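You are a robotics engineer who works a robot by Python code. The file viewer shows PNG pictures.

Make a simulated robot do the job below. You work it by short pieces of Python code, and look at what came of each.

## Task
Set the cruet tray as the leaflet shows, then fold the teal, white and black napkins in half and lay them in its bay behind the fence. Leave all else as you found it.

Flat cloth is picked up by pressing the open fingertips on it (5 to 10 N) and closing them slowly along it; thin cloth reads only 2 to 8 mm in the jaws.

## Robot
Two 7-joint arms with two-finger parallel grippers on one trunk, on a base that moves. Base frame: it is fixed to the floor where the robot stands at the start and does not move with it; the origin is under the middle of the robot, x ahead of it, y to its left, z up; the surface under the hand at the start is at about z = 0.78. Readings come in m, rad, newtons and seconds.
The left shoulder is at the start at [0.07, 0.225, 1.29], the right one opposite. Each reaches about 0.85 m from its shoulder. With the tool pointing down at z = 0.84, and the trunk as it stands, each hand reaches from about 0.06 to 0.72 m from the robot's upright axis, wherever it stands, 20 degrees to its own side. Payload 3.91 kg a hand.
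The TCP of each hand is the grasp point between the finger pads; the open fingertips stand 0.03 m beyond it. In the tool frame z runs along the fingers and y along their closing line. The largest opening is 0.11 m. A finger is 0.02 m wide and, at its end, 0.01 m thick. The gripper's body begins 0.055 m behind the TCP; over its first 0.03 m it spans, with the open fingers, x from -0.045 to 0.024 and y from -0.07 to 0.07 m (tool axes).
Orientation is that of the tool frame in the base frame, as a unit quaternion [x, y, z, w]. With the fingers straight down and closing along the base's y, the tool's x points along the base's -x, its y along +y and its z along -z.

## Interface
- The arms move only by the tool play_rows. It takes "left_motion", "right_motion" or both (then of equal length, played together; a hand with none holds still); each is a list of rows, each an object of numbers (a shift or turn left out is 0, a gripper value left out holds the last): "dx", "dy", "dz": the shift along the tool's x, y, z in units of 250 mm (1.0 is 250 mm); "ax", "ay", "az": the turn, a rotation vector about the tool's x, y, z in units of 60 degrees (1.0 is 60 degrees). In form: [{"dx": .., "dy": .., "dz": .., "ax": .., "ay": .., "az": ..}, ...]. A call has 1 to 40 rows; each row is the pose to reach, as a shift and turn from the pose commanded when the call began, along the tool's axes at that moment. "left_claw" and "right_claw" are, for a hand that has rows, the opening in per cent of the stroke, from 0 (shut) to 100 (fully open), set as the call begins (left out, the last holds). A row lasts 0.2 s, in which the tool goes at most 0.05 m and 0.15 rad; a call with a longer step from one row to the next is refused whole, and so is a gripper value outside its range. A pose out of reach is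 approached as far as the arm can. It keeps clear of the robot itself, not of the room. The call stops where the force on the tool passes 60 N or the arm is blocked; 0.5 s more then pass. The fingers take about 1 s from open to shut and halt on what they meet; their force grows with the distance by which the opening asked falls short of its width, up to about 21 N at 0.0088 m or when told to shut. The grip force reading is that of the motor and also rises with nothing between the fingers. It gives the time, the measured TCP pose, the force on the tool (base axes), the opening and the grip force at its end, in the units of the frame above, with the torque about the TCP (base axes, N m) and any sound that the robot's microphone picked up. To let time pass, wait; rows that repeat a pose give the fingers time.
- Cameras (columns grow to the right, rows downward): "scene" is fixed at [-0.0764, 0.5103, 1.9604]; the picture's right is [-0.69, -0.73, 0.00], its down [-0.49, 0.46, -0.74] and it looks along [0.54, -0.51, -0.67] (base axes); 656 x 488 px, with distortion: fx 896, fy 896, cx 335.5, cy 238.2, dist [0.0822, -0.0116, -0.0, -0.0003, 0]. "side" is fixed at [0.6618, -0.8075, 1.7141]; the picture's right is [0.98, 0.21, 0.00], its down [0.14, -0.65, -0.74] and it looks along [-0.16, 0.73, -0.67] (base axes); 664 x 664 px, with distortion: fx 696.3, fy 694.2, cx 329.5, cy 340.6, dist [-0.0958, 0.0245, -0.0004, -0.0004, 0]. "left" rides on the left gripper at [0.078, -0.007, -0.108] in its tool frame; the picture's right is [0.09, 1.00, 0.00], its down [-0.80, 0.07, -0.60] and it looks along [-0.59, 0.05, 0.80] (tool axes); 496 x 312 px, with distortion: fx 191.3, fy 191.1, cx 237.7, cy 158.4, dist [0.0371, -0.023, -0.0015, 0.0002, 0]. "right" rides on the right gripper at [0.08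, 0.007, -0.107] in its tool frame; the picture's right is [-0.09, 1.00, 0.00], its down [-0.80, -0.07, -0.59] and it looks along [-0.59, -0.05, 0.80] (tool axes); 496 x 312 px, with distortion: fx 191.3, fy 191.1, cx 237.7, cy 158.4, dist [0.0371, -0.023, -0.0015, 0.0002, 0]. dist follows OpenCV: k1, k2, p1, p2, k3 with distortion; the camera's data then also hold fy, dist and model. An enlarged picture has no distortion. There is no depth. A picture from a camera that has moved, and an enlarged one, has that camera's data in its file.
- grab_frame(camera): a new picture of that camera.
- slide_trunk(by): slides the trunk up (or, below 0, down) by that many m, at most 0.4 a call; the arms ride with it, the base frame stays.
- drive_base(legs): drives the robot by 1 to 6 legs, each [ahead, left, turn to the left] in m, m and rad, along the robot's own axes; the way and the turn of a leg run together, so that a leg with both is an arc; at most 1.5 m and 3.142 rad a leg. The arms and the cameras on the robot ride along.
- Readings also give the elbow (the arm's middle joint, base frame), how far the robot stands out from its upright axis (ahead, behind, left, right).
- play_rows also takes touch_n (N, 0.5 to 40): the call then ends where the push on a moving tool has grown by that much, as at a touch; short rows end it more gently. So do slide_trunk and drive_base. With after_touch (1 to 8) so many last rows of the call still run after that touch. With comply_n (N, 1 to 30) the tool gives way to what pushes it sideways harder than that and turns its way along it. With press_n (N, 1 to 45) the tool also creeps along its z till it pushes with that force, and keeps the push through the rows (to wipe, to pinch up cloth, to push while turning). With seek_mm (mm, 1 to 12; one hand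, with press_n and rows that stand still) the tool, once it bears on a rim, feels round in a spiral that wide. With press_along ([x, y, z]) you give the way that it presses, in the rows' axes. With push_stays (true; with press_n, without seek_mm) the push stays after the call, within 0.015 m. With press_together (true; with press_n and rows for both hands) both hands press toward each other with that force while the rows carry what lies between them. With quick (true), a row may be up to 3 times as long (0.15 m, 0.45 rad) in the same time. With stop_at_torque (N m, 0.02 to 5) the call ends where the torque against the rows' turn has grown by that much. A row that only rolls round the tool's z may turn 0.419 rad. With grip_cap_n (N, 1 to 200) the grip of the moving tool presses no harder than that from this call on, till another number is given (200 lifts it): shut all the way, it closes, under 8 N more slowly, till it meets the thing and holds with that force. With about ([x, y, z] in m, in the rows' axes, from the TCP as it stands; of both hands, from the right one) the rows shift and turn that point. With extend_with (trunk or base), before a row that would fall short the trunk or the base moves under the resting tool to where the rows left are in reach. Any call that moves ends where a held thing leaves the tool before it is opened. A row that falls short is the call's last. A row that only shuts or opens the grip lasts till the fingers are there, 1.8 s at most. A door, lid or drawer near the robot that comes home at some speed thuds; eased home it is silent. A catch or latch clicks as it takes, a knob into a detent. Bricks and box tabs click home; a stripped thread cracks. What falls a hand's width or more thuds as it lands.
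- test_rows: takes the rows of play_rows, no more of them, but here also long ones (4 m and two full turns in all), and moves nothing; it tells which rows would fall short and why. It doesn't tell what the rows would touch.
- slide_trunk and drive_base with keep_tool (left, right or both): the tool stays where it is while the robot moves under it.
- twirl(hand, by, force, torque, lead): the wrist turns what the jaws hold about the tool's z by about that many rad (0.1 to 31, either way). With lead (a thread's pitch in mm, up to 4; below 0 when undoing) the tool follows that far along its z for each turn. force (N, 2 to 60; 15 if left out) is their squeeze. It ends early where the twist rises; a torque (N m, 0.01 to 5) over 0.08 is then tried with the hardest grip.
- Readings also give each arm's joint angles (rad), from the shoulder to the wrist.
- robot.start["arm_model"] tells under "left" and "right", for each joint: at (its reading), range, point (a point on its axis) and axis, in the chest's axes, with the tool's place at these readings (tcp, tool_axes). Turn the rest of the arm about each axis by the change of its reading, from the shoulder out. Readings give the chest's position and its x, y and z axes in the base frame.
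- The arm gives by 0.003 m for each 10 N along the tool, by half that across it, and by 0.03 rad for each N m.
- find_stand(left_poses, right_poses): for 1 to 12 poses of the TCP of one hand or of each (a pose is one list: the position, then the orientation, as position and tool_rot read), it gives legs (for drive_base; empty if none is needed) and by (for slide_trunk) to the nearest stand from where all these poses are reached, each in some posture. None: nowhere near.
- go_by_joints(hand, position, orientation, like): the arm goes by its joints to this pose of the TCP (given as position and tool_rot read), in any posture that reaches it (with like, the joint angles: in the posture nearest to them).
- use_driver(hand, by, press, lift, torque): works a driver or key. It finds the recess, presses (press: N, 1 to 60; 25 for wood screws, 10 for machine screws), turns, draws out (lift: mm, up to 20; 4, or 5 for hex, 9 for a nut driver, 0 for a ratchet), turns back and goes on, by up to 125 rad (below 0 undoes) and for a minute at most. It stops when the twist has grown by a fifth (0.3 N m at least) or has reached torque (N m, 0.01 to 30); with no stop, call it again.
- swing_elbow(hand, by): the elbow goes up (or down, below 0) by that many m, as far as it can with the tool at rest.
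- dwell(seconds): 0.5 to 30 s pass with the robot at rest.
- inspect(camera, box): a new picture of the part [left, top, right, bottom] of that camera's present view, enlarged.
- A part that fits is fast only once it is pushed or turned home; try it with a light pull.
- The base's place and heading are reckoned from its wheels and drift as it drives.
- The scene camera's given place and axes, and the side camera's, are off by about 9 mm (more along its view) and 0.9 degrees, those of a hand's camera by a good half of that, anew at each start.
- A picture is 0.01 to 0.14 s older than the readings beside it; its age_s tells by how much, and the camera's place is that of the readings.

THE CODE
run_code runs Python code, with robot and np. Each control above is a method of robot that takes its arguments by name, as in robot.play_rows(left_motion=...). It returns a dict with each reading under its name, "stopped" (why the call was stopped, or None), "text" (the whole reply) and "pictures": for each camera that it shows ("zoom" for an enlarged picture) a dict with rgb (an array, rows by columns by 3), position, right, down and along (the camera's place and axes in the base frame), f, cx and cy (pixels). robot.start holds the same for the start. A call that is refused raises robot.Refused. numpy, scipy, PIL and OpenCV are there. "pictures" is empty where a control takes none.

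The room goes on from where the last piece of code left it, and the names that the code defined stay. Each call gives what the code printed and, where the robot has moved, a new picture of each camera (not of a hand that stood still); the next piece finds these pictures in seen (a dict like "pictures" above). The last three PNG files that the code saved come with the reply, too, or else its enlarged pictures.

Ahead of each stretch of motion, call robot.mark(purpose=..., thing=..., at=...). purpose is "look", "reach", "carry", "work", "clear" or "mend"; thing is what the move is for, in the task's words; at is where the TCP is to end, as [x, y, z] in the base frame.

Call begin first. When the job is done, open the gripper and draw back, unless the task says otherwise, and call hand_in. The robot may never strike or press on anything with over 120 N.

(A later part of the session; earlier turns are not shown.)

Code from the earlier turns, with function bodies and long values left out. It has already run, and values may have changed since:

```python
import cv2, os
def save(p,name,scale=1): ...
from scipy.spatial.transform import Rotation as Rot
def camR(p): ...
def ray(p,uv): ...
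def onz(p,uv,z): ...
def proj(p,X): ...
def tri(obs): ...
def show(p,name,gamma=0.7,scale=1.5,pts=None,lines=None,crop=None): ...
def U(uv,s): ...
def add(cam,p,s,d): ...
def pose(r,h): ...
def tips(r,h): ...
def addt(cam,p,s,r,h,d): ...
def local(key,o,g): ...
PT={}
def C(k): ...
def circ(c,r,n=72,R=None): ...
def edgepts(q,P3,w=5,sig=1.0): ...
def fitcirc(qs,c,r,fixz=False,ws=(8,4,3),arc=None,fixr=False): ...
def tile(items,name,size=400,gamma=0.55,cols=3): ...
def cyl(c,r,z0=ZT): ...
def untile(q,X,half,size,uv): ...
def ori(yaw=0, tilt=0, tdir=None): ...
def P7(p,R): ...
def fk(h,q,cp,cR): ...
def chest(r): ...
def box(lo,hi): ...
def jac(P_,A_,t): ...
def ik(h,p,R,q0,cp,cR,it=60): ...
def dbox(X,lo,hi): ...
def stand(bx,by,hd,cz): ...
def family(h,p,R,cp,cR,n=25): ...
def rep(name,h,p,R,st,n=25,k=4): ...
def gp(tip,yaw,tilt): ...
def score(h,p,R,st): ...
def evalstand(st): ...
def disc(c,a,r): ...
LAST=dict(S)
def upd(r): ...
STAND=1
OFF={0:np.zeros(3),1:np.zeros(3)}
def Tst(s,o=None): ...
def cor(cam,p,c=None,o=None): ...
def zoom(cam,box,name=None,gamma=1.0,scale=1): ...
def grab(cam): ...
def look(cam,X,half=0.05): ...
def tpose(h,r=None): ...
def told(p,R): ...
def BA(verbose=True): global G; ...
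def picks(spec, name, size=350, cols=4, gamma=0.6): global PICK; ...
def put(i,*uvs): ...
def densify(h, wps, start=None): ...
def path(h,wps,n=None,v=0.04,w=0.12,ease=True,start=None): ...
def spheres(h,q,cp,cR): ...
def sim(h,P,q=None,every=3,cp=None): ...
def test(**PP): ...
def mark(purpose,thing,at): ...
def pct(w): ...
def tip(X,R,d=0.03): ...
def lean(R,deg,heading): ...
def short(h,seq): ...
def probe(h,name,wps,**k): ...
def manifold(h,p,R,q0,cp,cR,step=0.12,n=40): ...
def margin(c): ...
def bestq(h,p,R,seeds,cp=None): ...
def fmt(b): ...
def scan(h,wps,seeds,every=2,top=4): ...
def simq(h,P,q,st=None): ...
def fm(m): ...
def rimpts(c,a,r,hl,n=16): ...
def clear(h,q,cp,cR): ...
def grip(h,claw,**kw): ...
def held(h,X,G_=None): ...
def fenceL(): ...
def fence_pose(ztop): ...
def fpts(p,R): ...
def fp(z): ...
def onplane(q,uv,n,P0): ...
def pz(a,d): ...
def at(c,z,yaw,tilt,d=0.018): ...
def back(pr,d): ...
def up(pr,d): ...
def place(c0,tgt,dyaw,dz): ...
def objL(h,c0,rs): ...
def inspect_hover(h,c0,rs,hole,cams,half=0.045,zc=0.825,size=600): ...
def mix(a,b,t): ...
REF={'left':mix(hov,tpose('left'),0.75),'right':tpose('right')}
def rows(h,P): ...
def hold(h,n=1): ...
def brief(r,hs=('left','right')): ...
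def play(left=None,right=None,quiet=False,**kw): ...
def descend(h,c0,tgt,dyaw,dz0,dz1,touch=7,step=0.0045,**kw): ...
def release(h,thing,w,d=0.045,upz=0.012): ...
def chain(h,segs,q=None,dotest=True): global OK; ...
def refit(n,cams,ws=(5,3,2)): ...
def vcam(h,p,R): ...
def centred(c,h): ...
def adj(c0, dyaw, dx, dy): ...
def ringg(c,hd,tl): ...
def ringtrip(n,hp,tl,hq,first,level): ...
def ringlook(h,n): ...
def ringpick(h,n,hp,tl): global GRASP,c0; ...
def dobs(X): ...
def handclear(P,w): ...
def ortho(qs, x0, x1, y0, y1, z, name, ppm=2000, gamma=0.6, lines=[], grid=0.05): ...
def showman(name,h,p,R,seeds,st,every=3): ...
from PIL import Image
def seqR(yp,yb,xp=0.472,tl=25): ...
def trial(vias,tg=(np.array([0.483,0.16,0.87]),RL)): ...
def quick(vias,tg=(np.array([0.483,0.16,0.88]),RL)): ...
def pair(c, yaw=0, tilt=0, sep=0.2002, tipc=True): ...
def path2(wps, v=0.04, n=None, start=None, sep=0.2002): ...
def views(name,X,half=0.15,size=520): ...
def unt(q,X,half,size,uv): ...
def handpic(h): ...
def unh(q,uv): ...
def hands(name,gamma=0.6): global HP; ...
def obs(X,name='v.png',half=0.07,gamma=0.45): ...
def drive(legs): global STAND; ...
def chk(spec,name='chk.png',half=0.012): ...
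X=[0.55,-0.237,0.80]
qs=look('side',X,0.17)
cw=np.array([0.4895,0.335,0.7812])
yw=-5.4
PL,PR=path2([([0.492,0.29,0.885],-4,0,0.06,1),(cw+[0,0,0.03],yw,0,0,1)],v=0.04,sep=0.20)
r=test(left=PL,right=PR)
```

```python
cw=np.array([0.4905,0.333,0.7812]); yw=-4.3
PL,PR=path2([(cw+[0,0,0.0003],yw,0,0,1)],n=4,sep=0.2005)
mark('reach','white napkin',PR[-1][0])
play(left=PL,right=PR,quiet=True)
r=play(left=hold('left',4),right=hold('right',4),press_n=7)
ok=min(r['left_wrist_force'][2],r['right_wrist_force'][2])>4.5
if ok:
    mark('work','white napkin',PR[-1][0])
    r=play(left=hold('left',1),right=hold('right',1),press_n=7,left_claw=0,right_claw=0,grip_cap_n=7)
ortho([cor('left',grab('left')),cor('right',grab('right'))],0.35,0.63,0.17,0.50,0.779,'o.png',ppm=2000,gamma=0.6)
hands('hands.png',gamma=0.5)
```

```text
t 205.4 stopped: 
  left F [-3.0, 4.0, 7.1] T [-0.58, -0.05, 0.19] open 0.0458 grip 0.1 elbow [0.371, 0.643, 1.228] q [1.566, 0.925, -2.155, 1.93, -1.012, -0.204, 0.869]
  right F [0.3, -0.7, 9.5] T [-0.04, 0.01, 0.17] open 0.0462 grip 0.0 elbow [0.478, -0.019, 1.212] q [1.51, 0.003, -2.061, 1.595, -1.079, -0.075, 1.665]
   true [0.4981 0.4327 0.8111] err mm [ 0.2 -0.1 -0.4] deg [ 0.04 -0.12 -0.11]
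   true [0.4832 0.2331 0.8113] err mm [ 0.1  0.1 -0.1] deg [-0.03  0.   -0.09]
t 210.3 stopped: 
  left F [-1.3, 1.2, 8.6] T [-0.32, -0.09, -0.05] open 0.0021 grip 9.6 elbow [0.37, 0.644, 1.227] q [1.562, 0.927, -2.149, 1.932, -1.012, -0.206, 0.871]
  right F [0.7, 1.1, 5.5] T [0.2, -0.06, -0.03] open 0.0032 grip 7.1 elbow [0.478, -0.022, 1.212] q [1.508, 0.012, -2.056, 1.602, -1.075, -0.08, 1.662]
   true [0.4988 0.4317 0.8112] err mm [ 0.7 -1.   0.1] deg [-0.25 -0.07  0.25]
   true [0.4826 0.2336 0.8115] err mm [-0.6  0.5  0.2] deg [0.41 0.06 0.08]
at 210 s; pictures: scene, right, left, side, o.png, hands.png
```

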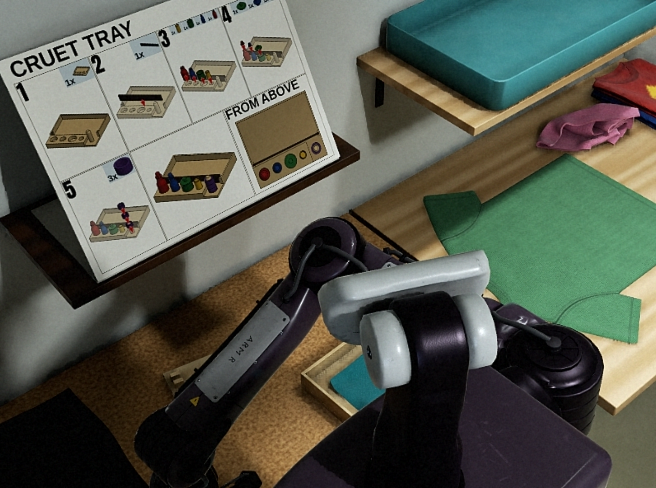

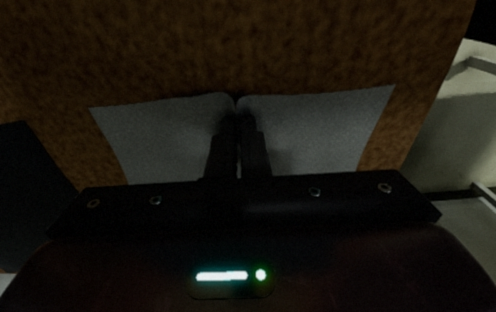

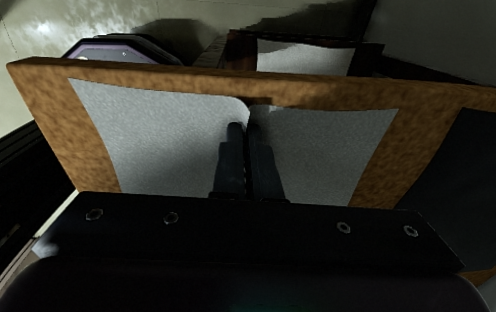

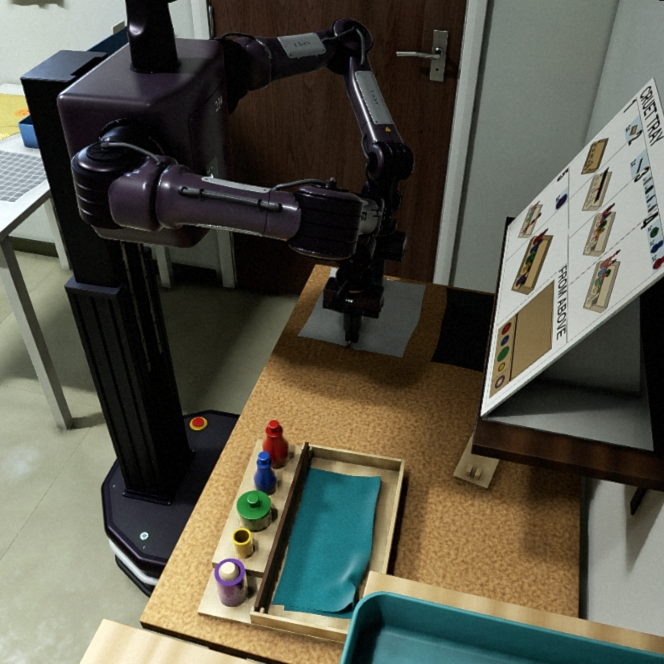

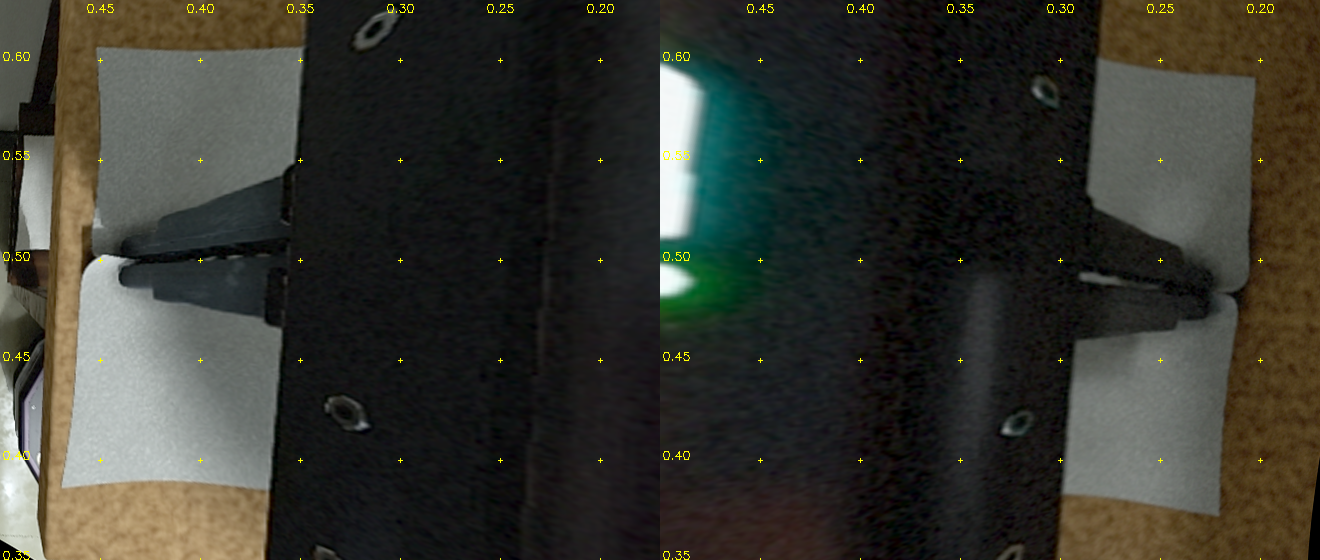

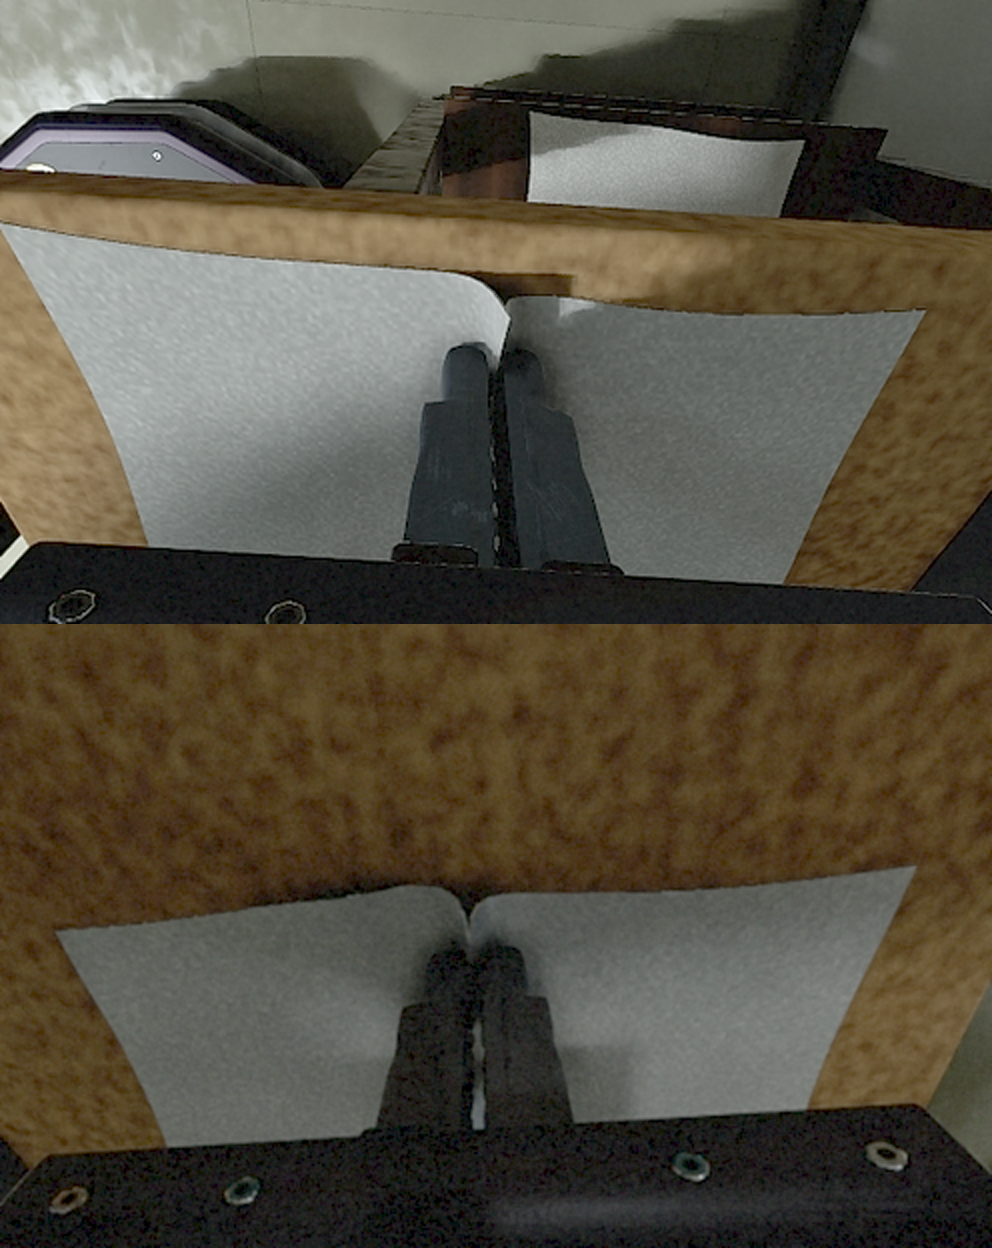

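```python
q=cor('left',zoom('left',[190,0,400,110])); a=np.asarray(q['rgb']); a=(255*(a/255.)**0.5).astype(np.uint8)
Image.fromarray(cv2.resize(a,(1240,780),interpolation=cv2.INTER_CUBIC)).save('z.png'); print(q['position'])
ql=cor('left',grab('left'))
for z in(0.1,0.2,0.3,0.4,0.5,0.6):
    print(z,[onz(ql,np.array(uv,float),z).round(3).tolist() for uv in((257,39),(354,49),(229,31),(384,45))])
```

```text
[0.4933 0.5024 0.9085]
0.1 [[0.566, 0.438, 0.1], [0.923, 0.411, 0.1], [0.466, 0.46, 0.1], [1.027, 0.424, 0.1]]
0.2 [[0.557, 0.446, 0.2], [0.87, 0.422, 0.2], [0.47, 0.466, 0.2], [0.961, 0.434, 0.2]]
0.3 [[0.548, 0.454, 0.3], [0.816, 0.433, 0.3], [0.473, 0.471, 0.3], [0.895, 0.444, 0.3]]
0.4 [[0.539, 0.462, 0.4], [0.763, 0.445, 0.4], [0.476, 0.476, 0.4], [0.829, 0.453, 0.4]]
0.5 [[0.53, 0.47, 0.5], [0.71, 0.456, 0.5], [0.48, 0.481, 0.5], [0.763, 0.463, 0.5]]
0.6 [[0.521, 0.478, 0.6], [0.657, 0.467, 0.6], [0.483, 0.486, 0.6], [0.697, 0.473, 0.6]]
at 210 s; pictures: z.png
```

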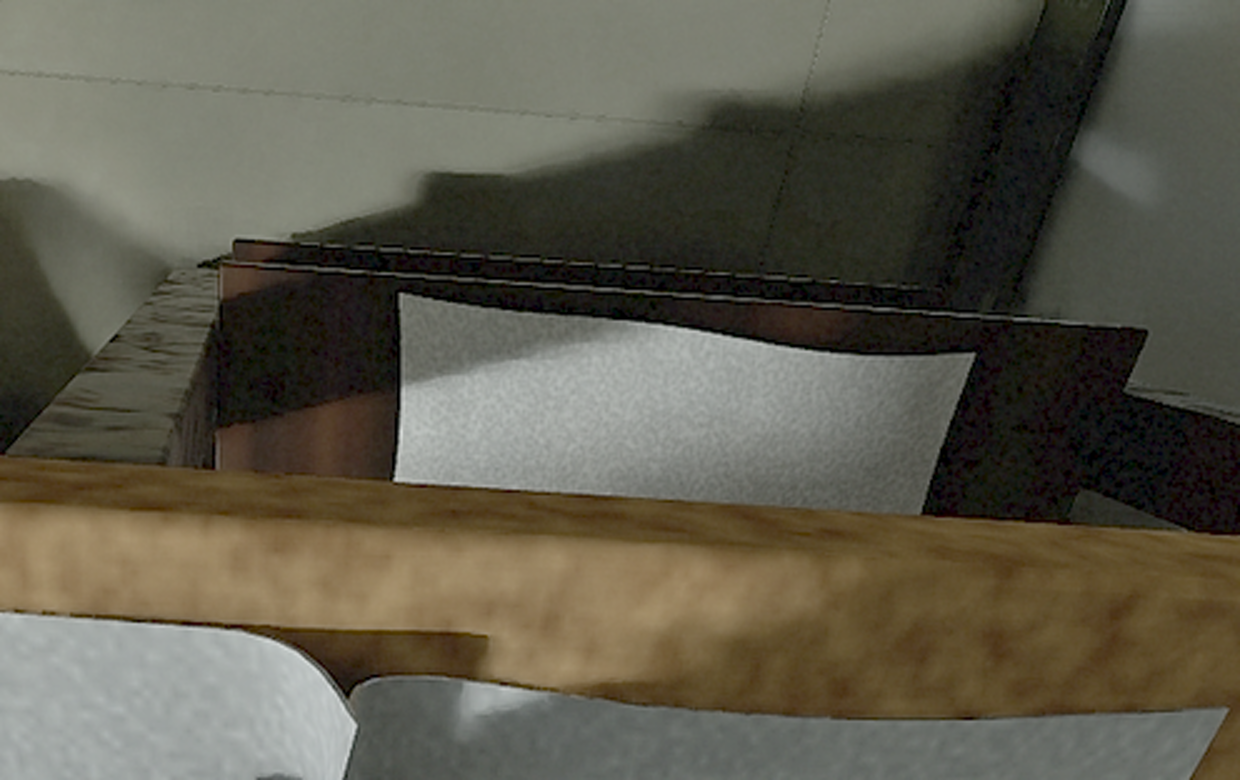

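```python
s0=robot.start['pictures']['side']; c0_=robot.start['pictures']['scene']
a=np.asarray(s0['rgb']); b=np.asarray(c0_['rgb'])
Image.fromarray(np.hstack([cv2.resize(a,(900,900),interpolation=cv2.INTER_CUBIC),cv2.resize(b,(1210,900),interpolation=cv2.INTER_CUBIC)])).save('start.png')
def px(a,u,v,r=3): return np.median(a[v-r:v+r+1,u-r:u+r+1].reshape(-1,3),axis=0)
for nm,uv in dict(napkin=(400,320),napkin2=(380,300),teal=(380,400),black=(470,330),cork=(440,400),leaflet=(600,150),leaflet2=(560,330),frame=(468,150),floor=(30,480),wtable=(20,220)).items(): print(nm,px(a,*uv))
```

```text
napkin [70. 74. 69.]
napkin2 [148. 156. 151.]
teal [14. 57. 61.]
black [6. 7. 7.]
cork [83. 60. 30.]
leaflet [134. 114.  73.]
leaflet2 [144. 147. 143.]
frame [43. 46. 40.]
floor [22. 24. 20.]
wtable [3. 3. 3.]
at 210 s; pictures: none, as the robot has not moved
```

View start.png

```text
The path start.png is not an absolute path, it should start with `/`. Maybe you meant /start.png?
```

```python
import os; print(os.getcwd())
Image.fromarray(cv2.resize(a,(1328,1328),interpolation=cv2.INTER_CUBIC)).save('start_side.png')
```

```text
/workdir/runs/start0
at 210 s; pictures: start_side.png
```

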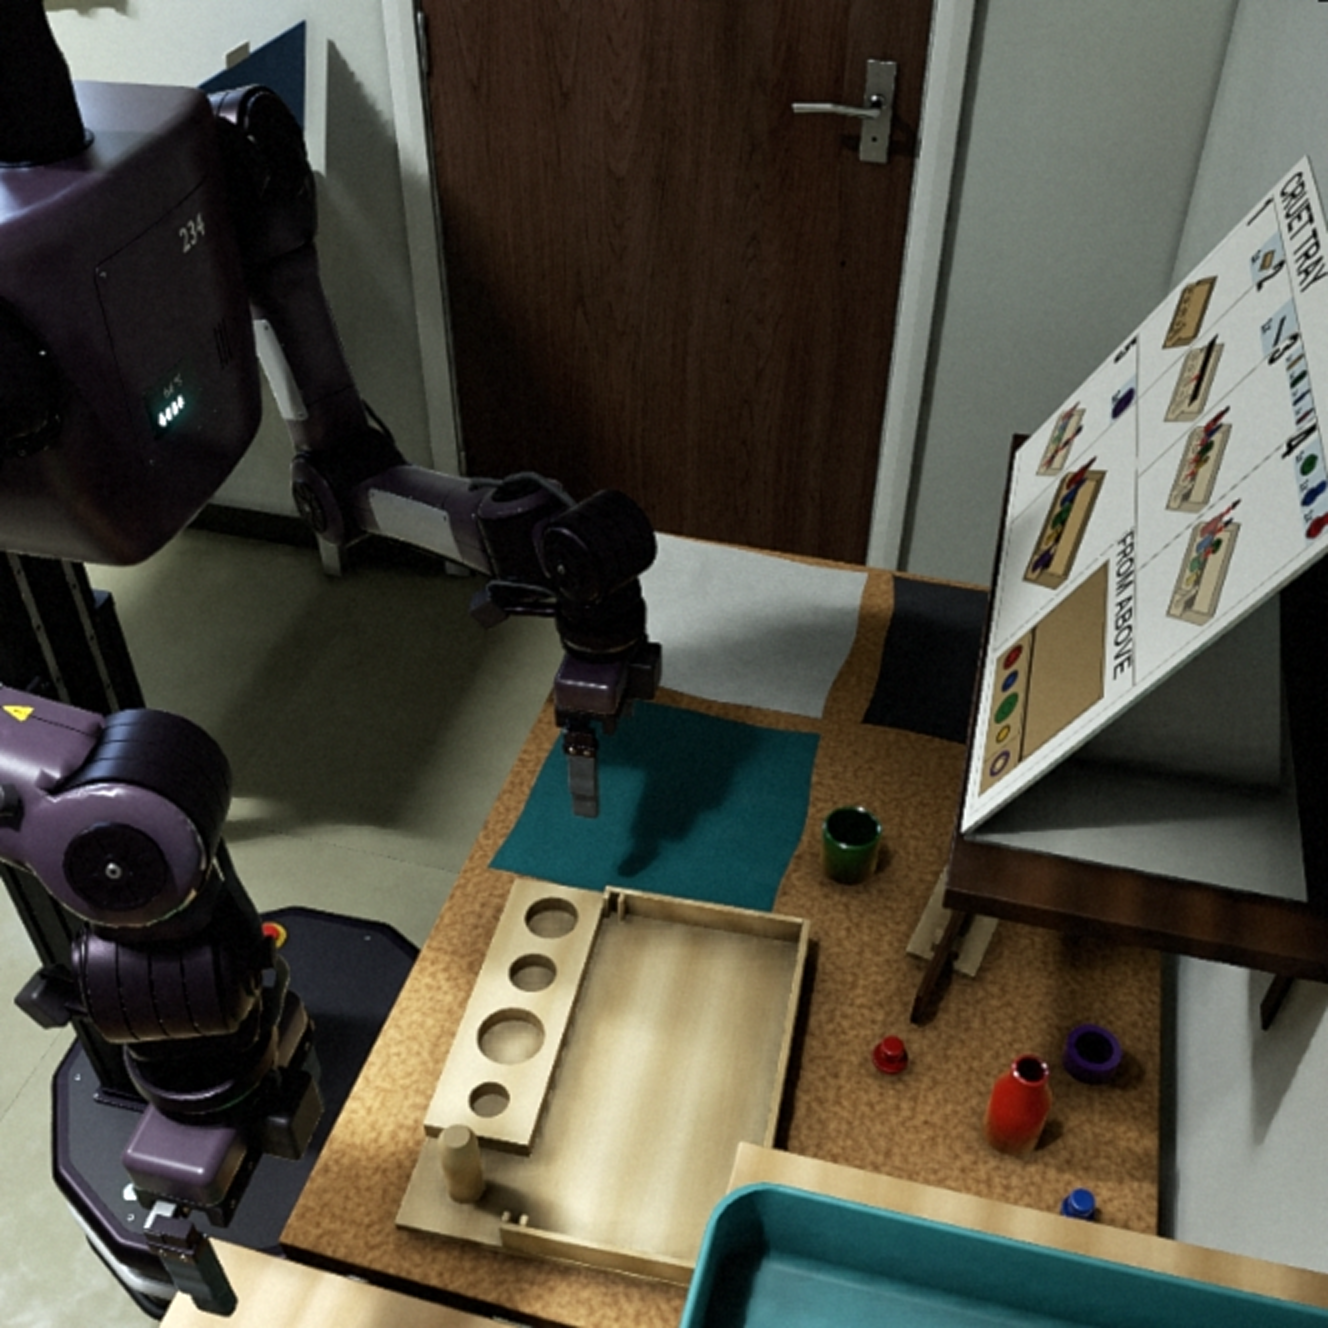

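```python
QLOW=cor('left',zoom('left',[190,0,400,110]))
SEP=float(np.linalg.norm(REF['left'][0]-REF['right'][0]))-0.0005; print(SEP)
c1=(REF['left'][0]+REF['right'][0])/2-[0,0,0.03]
PLa,PRa=path2([(c1+[0,0,0.02],yw,0,0.005,0.4),(c1+[0.0,0,0.105],yw,0,0.03,0.75),([0.495,0.28,0.955],0,0,0.04,0.9),([0.495,0.04,0.957],0,0,0.0,1)],v=0.034,sep=SEP)
print(len(PLa))
for h,P in(('left',PLa),('right',PRa)):
    m,Q=simq(h,P,np.array(LAST[h+'_joint angles'])); print(h,len(P),fm(m),Q[-1].round(2))
r=test(left=PLa,right=PRa)
if r['text'].startswith('every'):
    mark('work','white napkin',PRa[-1][0])
    play(left=PLa,right=PRa,grip_cap_n=200,left_claw=0,right_claw=0)
    it=[]
    for h,Y in(('left',[0.495,0.16,0.89]),('right',[0.495,-0.085,0.89]),('side',[0.495,-0.06,0.89])):
        it.append((look(h,Y,0.08),np.array(Y),0.08,[]))
    tile(it,'v.png',size=500,gamma=0.6)
```

```text
0.19822931338884053
16
left 16 {'jl': (0.092, 8)} [ 1.81  0.07 -1.77  1.74 -1.36  0.2   1.66]
right 16 {'ua': (0.025, 0), 'jl': (0.066, 15)} [ 1.99  1.08 -2.01  2.18 -1.4   0.12  1.06]
test: every row is in reach
t 214.7 stopped: 
  left F [0.6, -2.2, 2.6] T [0.01, 0.12, 0.11] open 0.0021 grip 9.4 elbow [0.463, 0.415, 1.334] q [1.908, 0.065, -1.874, 1.789, -1.232, 0.271, 1.719]
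  right F [-1.1, 0.2, -0.7] T [0.33, -0.27, 0.02] open 0.0021 grip 20.7 elbow [0.33, -0.282, 1.324] q [2.149, 1.012, -2.194, 2.208, -1.309, 0.159, 1.122]
   true [0.4949 0.1395 0.9819] err mm [-0.1  0.3 -5.1] deg [0.41 0.24 0.21]
   true [ 0.4946 -0.0579  0.9869] err mm [-0.4  1.2 -0.1] deg [-0.49  0.16  0.05]
at 215 s; pictures: scene, right, left, side, v.png
```

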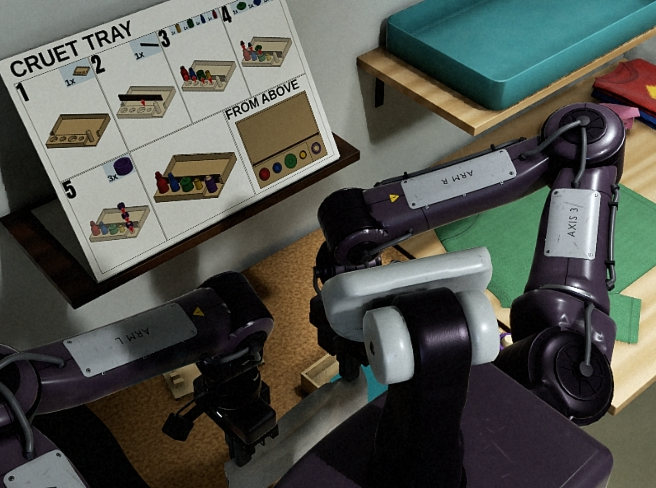

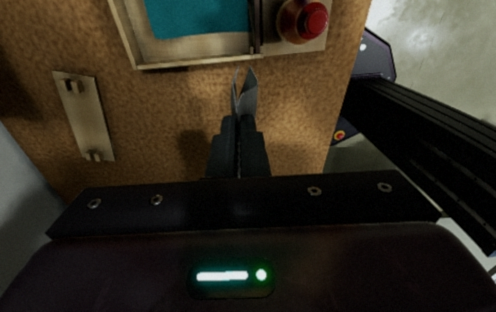

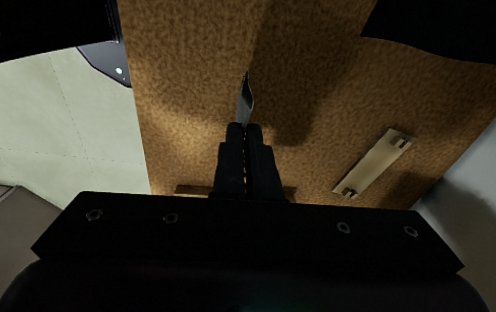

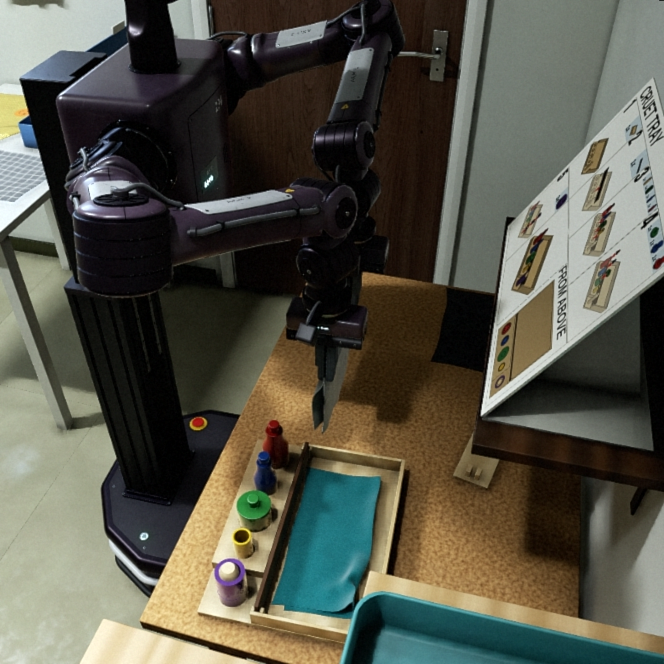

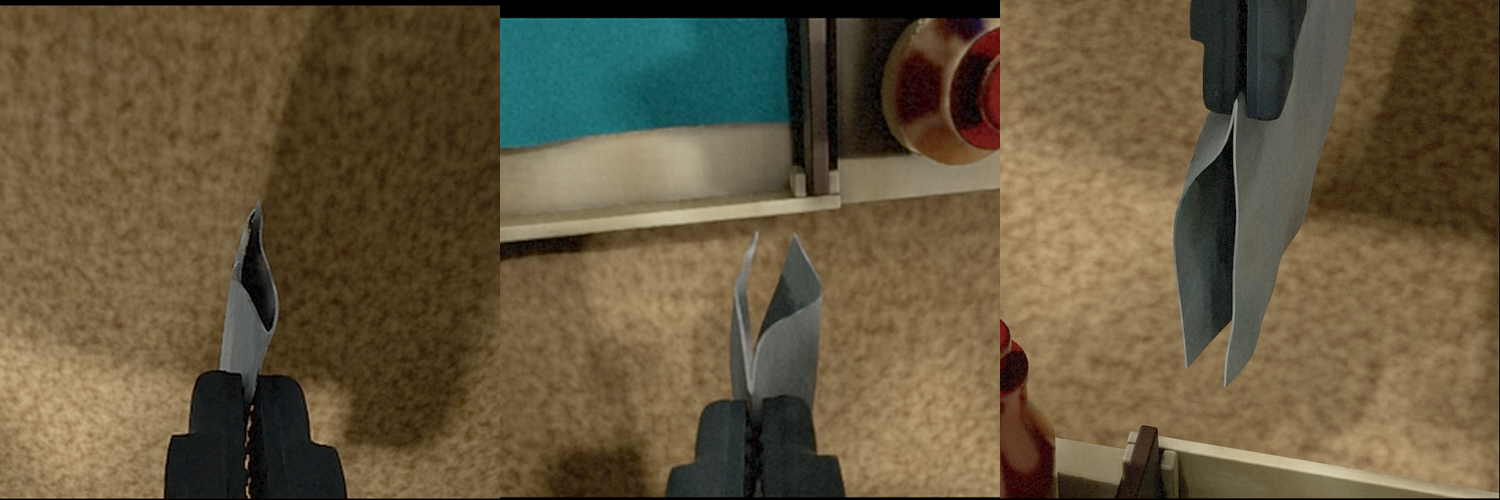

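```python
mark('carry','white napkin',[0.592,-0.336,0.835])
r=drive([[0.03,-0.276,0.0]])
it=chk([('left','W_fl'),('left','lugFL'),('right','W_fr'),('right','lugFR')])
```

```text
t 217.3 None [0.1403, -0.0837, 0.001] [ 0.5249 -0.1342  0.982 ] [ 0.525  -0.3317  0.9862]
at 218 s; pictures: scene, right, left, side, chk.png
```

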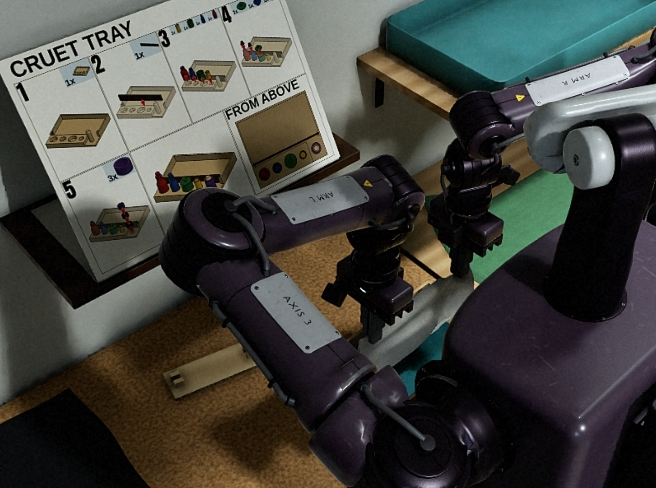

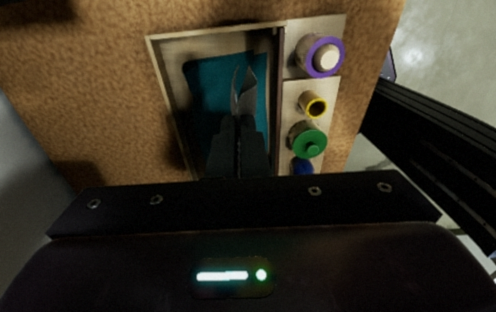

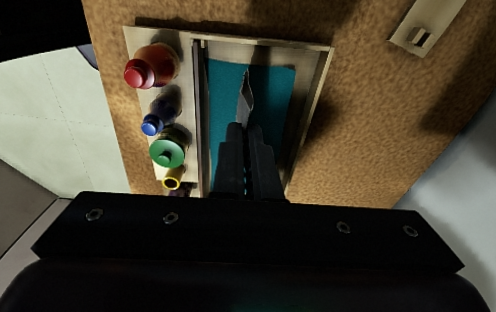

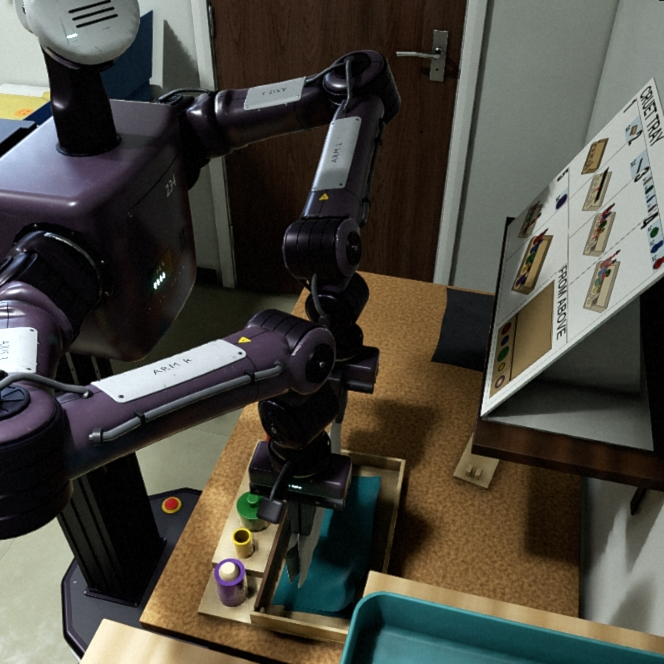

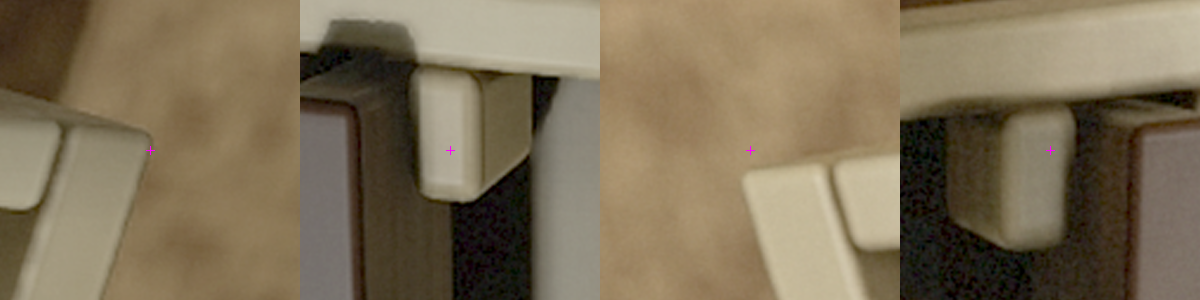

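```python
YB=-0.236
PLb,PRb=path2([([0.502,YB,0.926],0,0,0.01,0.6),([0.483,YB,0.914],0,0,0.004,0.35),([0.483,YB,0.899],0,0,0.004,0.3),([0.507,YB,0.875],0,3,0.01,0.4),([0.553,YB,0.834],0,13,0.01,0.45),([0.588,YB,0.805],0,19,0,0.4)],v=0.032,sep=SEP)
print(len(PLb),handclear(PLb,0.014),handclear(PRb,0.014))
for h,P in(('left',PLb),('right',PRb)):
    m,Q=simq(h,P,np.array(LAST[h+'_joint angles'])); print(h,len(P),fm(m),Q[-1].round(2))
r=test(left=PLb,right=PRb)
if r['text'].startswith('every'):
    play(left=PLb,right=PRb)
    it=obs((0.545,0.797),half=0.085,gamma=0.55)
    ortho([it[0][0],it[1][0],it[2][0]],0.45,0.64,-0.41,-0.07,0.796,'o.png',ppm=1500,gamma=0.5)
```

```text
19 {'cam': (0.105, 18), 'body': (0.058, 18), 'fing': (0.008, 18)} {'cam': (0.105, 18), 'body': (0.058, 18), 'fing': (0.008, 18)}
left 19 {'ua': (0.009, 18), 'jl': (0.163, 18)} [ 1.55 -0.24 -2.25  0.93 -1.11  0.68  1.23]
right 19 {'sh1': (0.02, 18), 'jl': (0.17, 0)} [ 1.68  0.55 -2.31  1.4  -1.13  0.45  0.82]
test: every row is in reach
t 222.3 stopped: 
  left F [-0.4, -0.5, 3.6] T [0.0, -0.19, 0.11] open 0.0021 grip 9.2 elbow [0.498, 0.064, 1.224] q [1.557, -0.213, -2.217, 0.972, -1.117, 0.641, 1.23]
  right F [-0.9, 0.3, 2.4] T [-0.13, -0.02, 0.11] open 0.0021 grip 20.7 elbow [0.47, -0.459, 1.247] q [1.648, 0.581, -2.236, 1.414, -1.19, 0.394, 0.799]
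   true [ 0.5986 -0.1364  0.8335] err mm [0.8 0.4 0.1] deg [-0.07 -0.2  -0.02]
   true [ 0.5979 -0.3337  0.8341] err mm [0.1 1.4 0.7] deg [-0.12 -0.12  0.15]
at 222 s; pictures: scene, right, left, side, v.png, o.png
```

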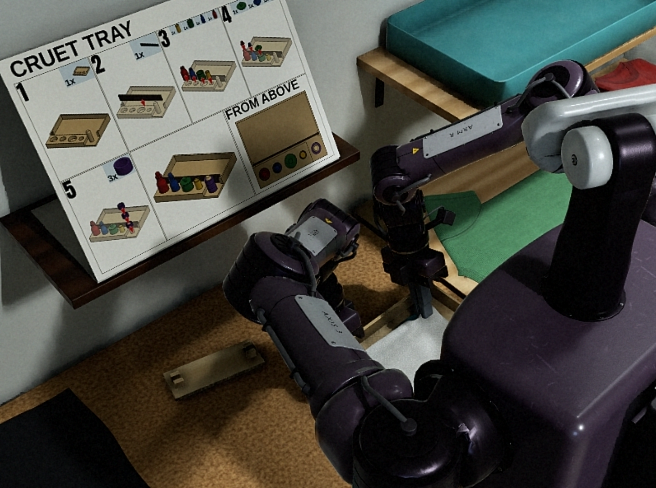

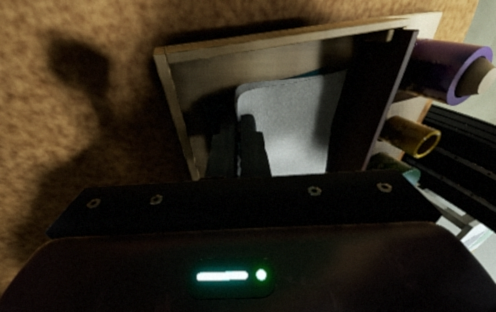

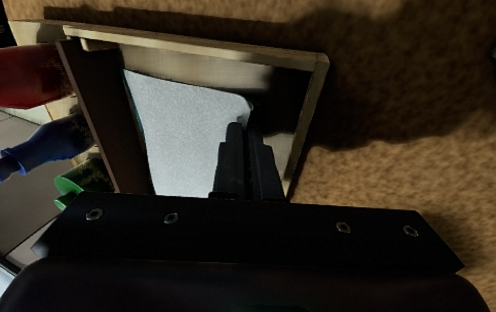

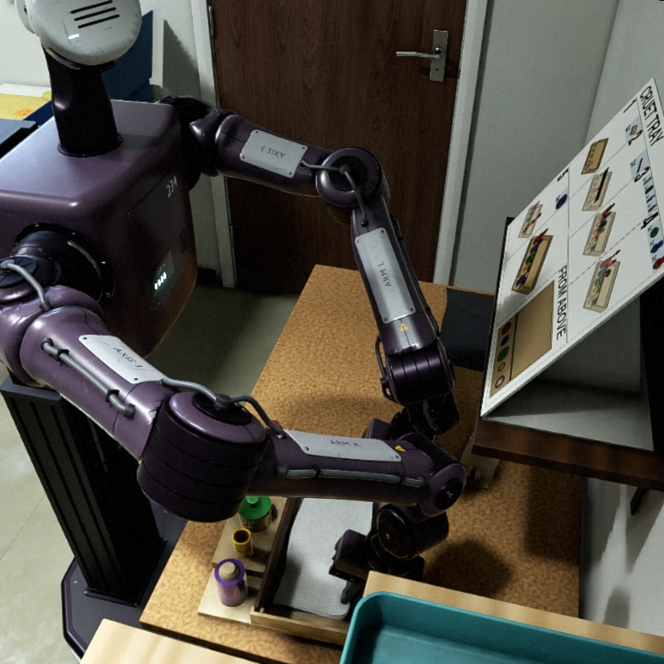

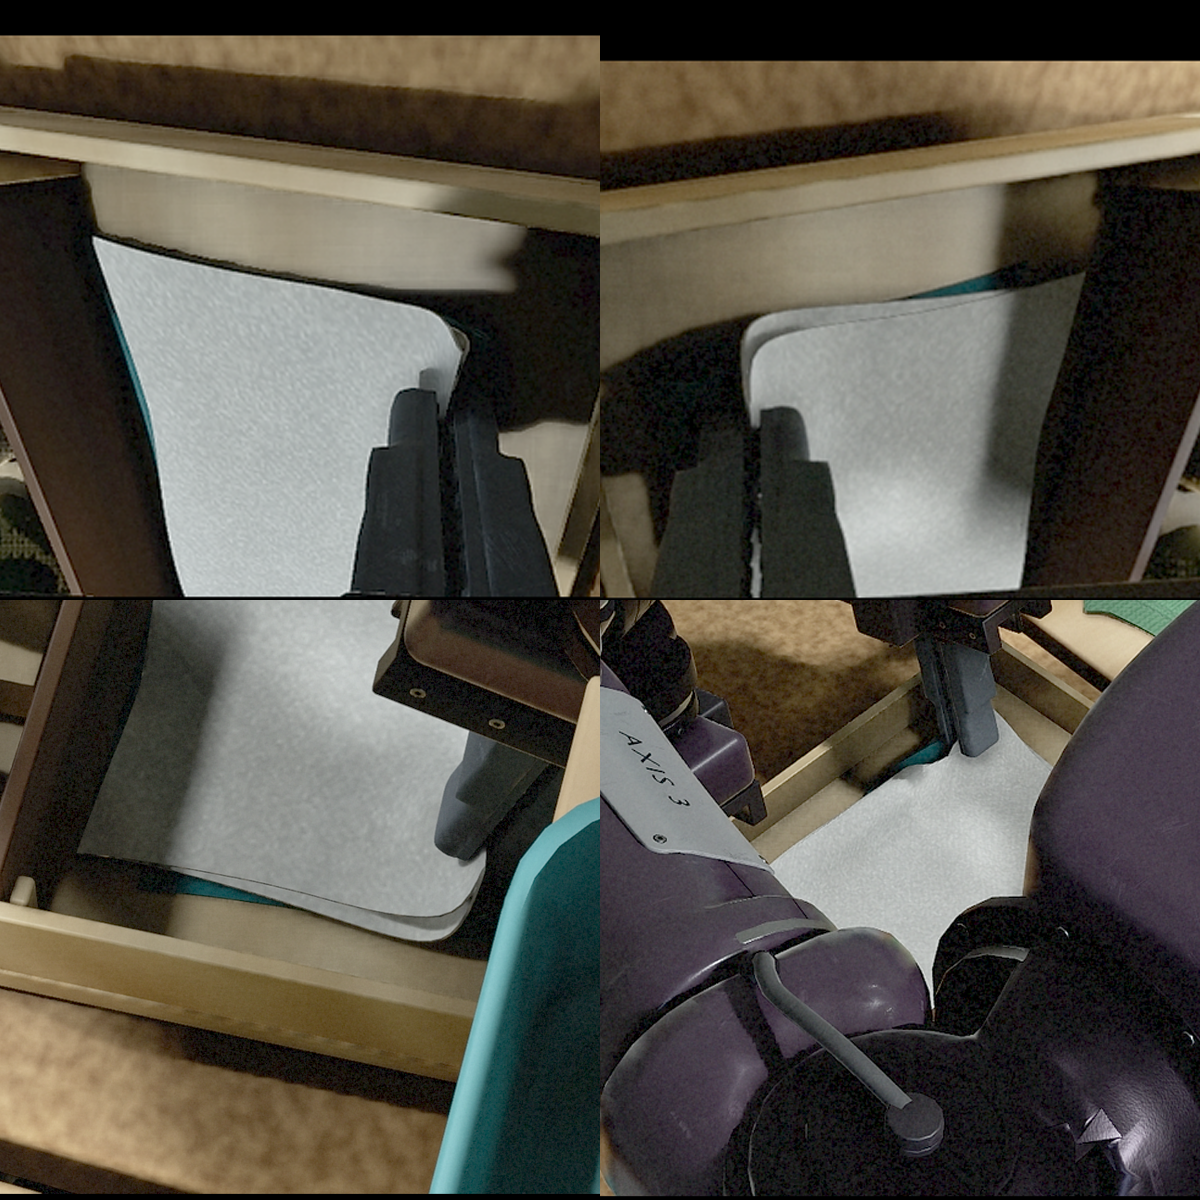

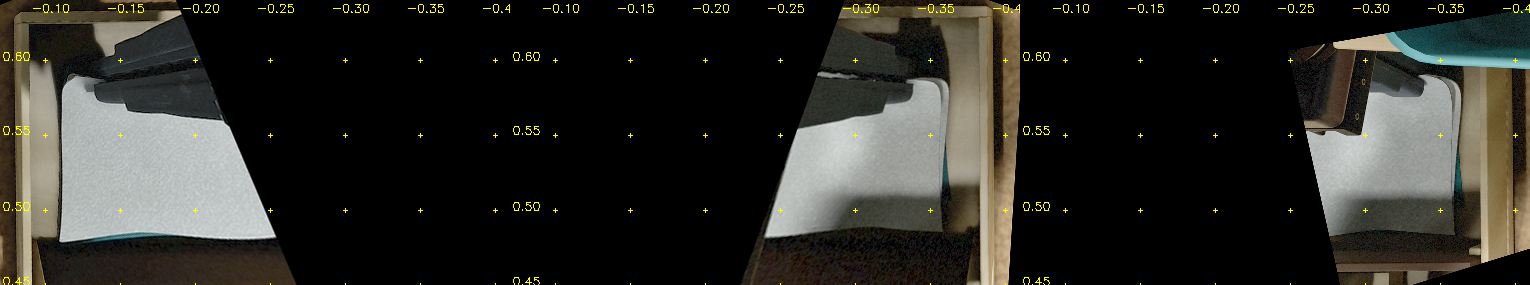

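```python
qa=[ql]
ims=[]
for z in(0.0,0.2):
    ims+=ortho([ql],0.0,1.0,0.25,0.65,z,'tmp.png',ppm=900,gamma=0.45,grid=0.1)
Image.fromarray(np.hstack(ims)).save('o.png')
q0L=np.array([1.862,0.126,-1.927,1.82,-1.19,0.201,1.689]); q0R=np.array([1.96,0.967,-2.096,2.164,-1.283,0.066,1.15])
cb=np.array([0.776,0.322,0.7812]); l,r_=pair(cb,-2,0,0.20)
def evalst(bx,by,hd,cz):
    st=stand(bx,by,hd,cz); Rz=Rot.from_euler('z',hd,degrees=True)
    cs=np.array([bx,by,0])+Rz.apply([0.39,-0.05,0.925+cz-1.24])
    s=pair(cs,hd,0,0.2); out={}
    PL,PR=path2([([0.62,0.32,0.82],0,0,0.05,1),(cb+[0,0,0.03],-2,0,0.01,1),(cb,-2,0,0,1)],start=s,sep=0.2)
    for h,P,q in(('left',PL,q0L),('right',PR,q0R)):
        q,e=ik(h,*told(*(s[0] if h=='left' else s[1])),q,*st)
        m,Q=simq(h,P,q,st); out[h]=(m,Q[-1])
    return out
for bx,by,hd,cz in [(0.14,0.19,0,1.24),(0.16,0.16,8,1.24),(0.14,0.19,0,1.17),(0.14,0.19,5,1.17),(0.14,0.19,0,1.12),(0.14,0.19,5,1.12),(0.16,0.15,8,1.17),(0.16,0.15,8,1.12),(0.17,0.12,10,1.17),(0.17,0.12,10,1.20)]:
    o=evalst(bx,by,hd,cz); print((bx,by,hd,cz))
    for h in o: print('   ',h,fm(o[h][0]),o[h][1].round(2))
```

```text
(0.14, 0.19, 0, 1.24)
    left {'jl': (0.136, 11)} [ 1.47  0.14 -2.43  0.59 -0.9   0.61  0.68]
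    right {'sh1': (-0.0, 10), 'ua': (-0.008, 11), 'jl': (0.03, 11), 'err': (-0.23, 11)} [ 1.37 -0.37 -2.54  0.34 -0.89  0.7   1.12]
(0.16, 0.16, 8, 1.24)
    left {'ua': (0.027, 11), 'jl': (0.03, 11)} [ 1.4  -0.04 -2.54  0.4  -0.89  0.75  0.63]
    right {'sh1': (-0.004, 9), 'ua': (-0.005, 11), 'jl': (0.03, 11)} [ 1.34 -0.33 -2.54  0.27 -0.98  0.74  1.12]
(0.14, 0.19, 0, 1.17)
    left {'jl': (0.208, 11)} [ 1.65  0.23 -2.36  0.79 -1.02  0.57  0.66]
    right {'sh1': (0.005, 9), 'ua': (-0.008, 11), 'jl': (0.03, 11), 'err': (-0.099, 11)} [ 1.53 -0.37 -2.54  0.43 -0.96  0.8   1.13]
(0.14, 0.19, 5, 1.17)
    left {'jl': (0.123, 10)} [ 1.58  0.02 -2.44  0.56 -1.02  0.71  0.62]
    right {'sh1': (-0.002, 8), 'ua': (-0.004, 10), 'jl': (0.049, 10)} [ 1.48 -0.33 -2.52  0.32 -1.08  0.82  1.02]
(0.14, 0.19, 0, 1.12)
    left {'jl': (0.239, 11)} [ 1.75  0.26 -2.33  0.86 -1.11  0.58  0.64]
    right {'sh1': (0.008, 9), 'ua': (-0.008, 9), 'jl': (0.03, 11), 'err': (-0.044, 11)} [ 1.65 -0.37 -2.54  0.48 -1.    0.88  1.13]
(0.14, 0.19, 5, 1.12)
    left {'jl': (0.172, 10)} [ 1.69  0.06 -2.39  0.66 -1.11  0.7   0.59]
    right {'sh1': (0.0, 8), 'ua': (0.0, 10), 'jl': (0.124, 10)} [ 1.61 -0.28 -2.38  0.43 -1.2   0.75  0.95]
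(0.16, 0.15, 8, 1.17)
    left {'jl': (0.159, 10)} [ 1.61  0.08 -2.41  0.65 -1.02  0.66  0.57]
    right {'sh1': (-0.005, 8), 'ua': (0.002, 10), 'jl': (0.152, 10)} [ 1.54 -0.25 -2.3   0.49 -1.15  0.61  1.06]
(0.16, 0.15, 8, 1.12)
    left {'jl': (0.199, 10)} [ 1.72  0.11 -2.37  0.73 -1.1   0.66  0.55]
    right {'sh1': (-0.005, 8), 'ua': (0.007, 10), 'jl': (0.204, 10)} [ 1.66 -0.2  -2.23  0.61 -1.21  0.6   1.06]
(0.17, 0.12, 10, 1.17)
    left {'jl': (0.148, 11)} [ 1.61  0.09 -2.42  0.64 -1.01  0.67  0.53]
    right {'sh1': (-0.004, 9), 'ua': (0.002, 11), 'jl': (0.144, 11)} [ 1.54 -0.26 -2.28  0.51 -1.15  0.59  1.11]
(0.17, 0.12, 10, 1.2)
    left {'jl': (0.109, 11)} [ 1.53  0.05 -2.46  0.56 -0.96  0.69  0.54]
    right {'sh1': (-0.004, 9), 'ua': (-0.003, 11), 'jl': (0.091, 11)} [ 1.45 -0.31 -2.37  0.39 -1.1   0.64  1.11]
at 222 s; pictures: tmp.png, o.png
```

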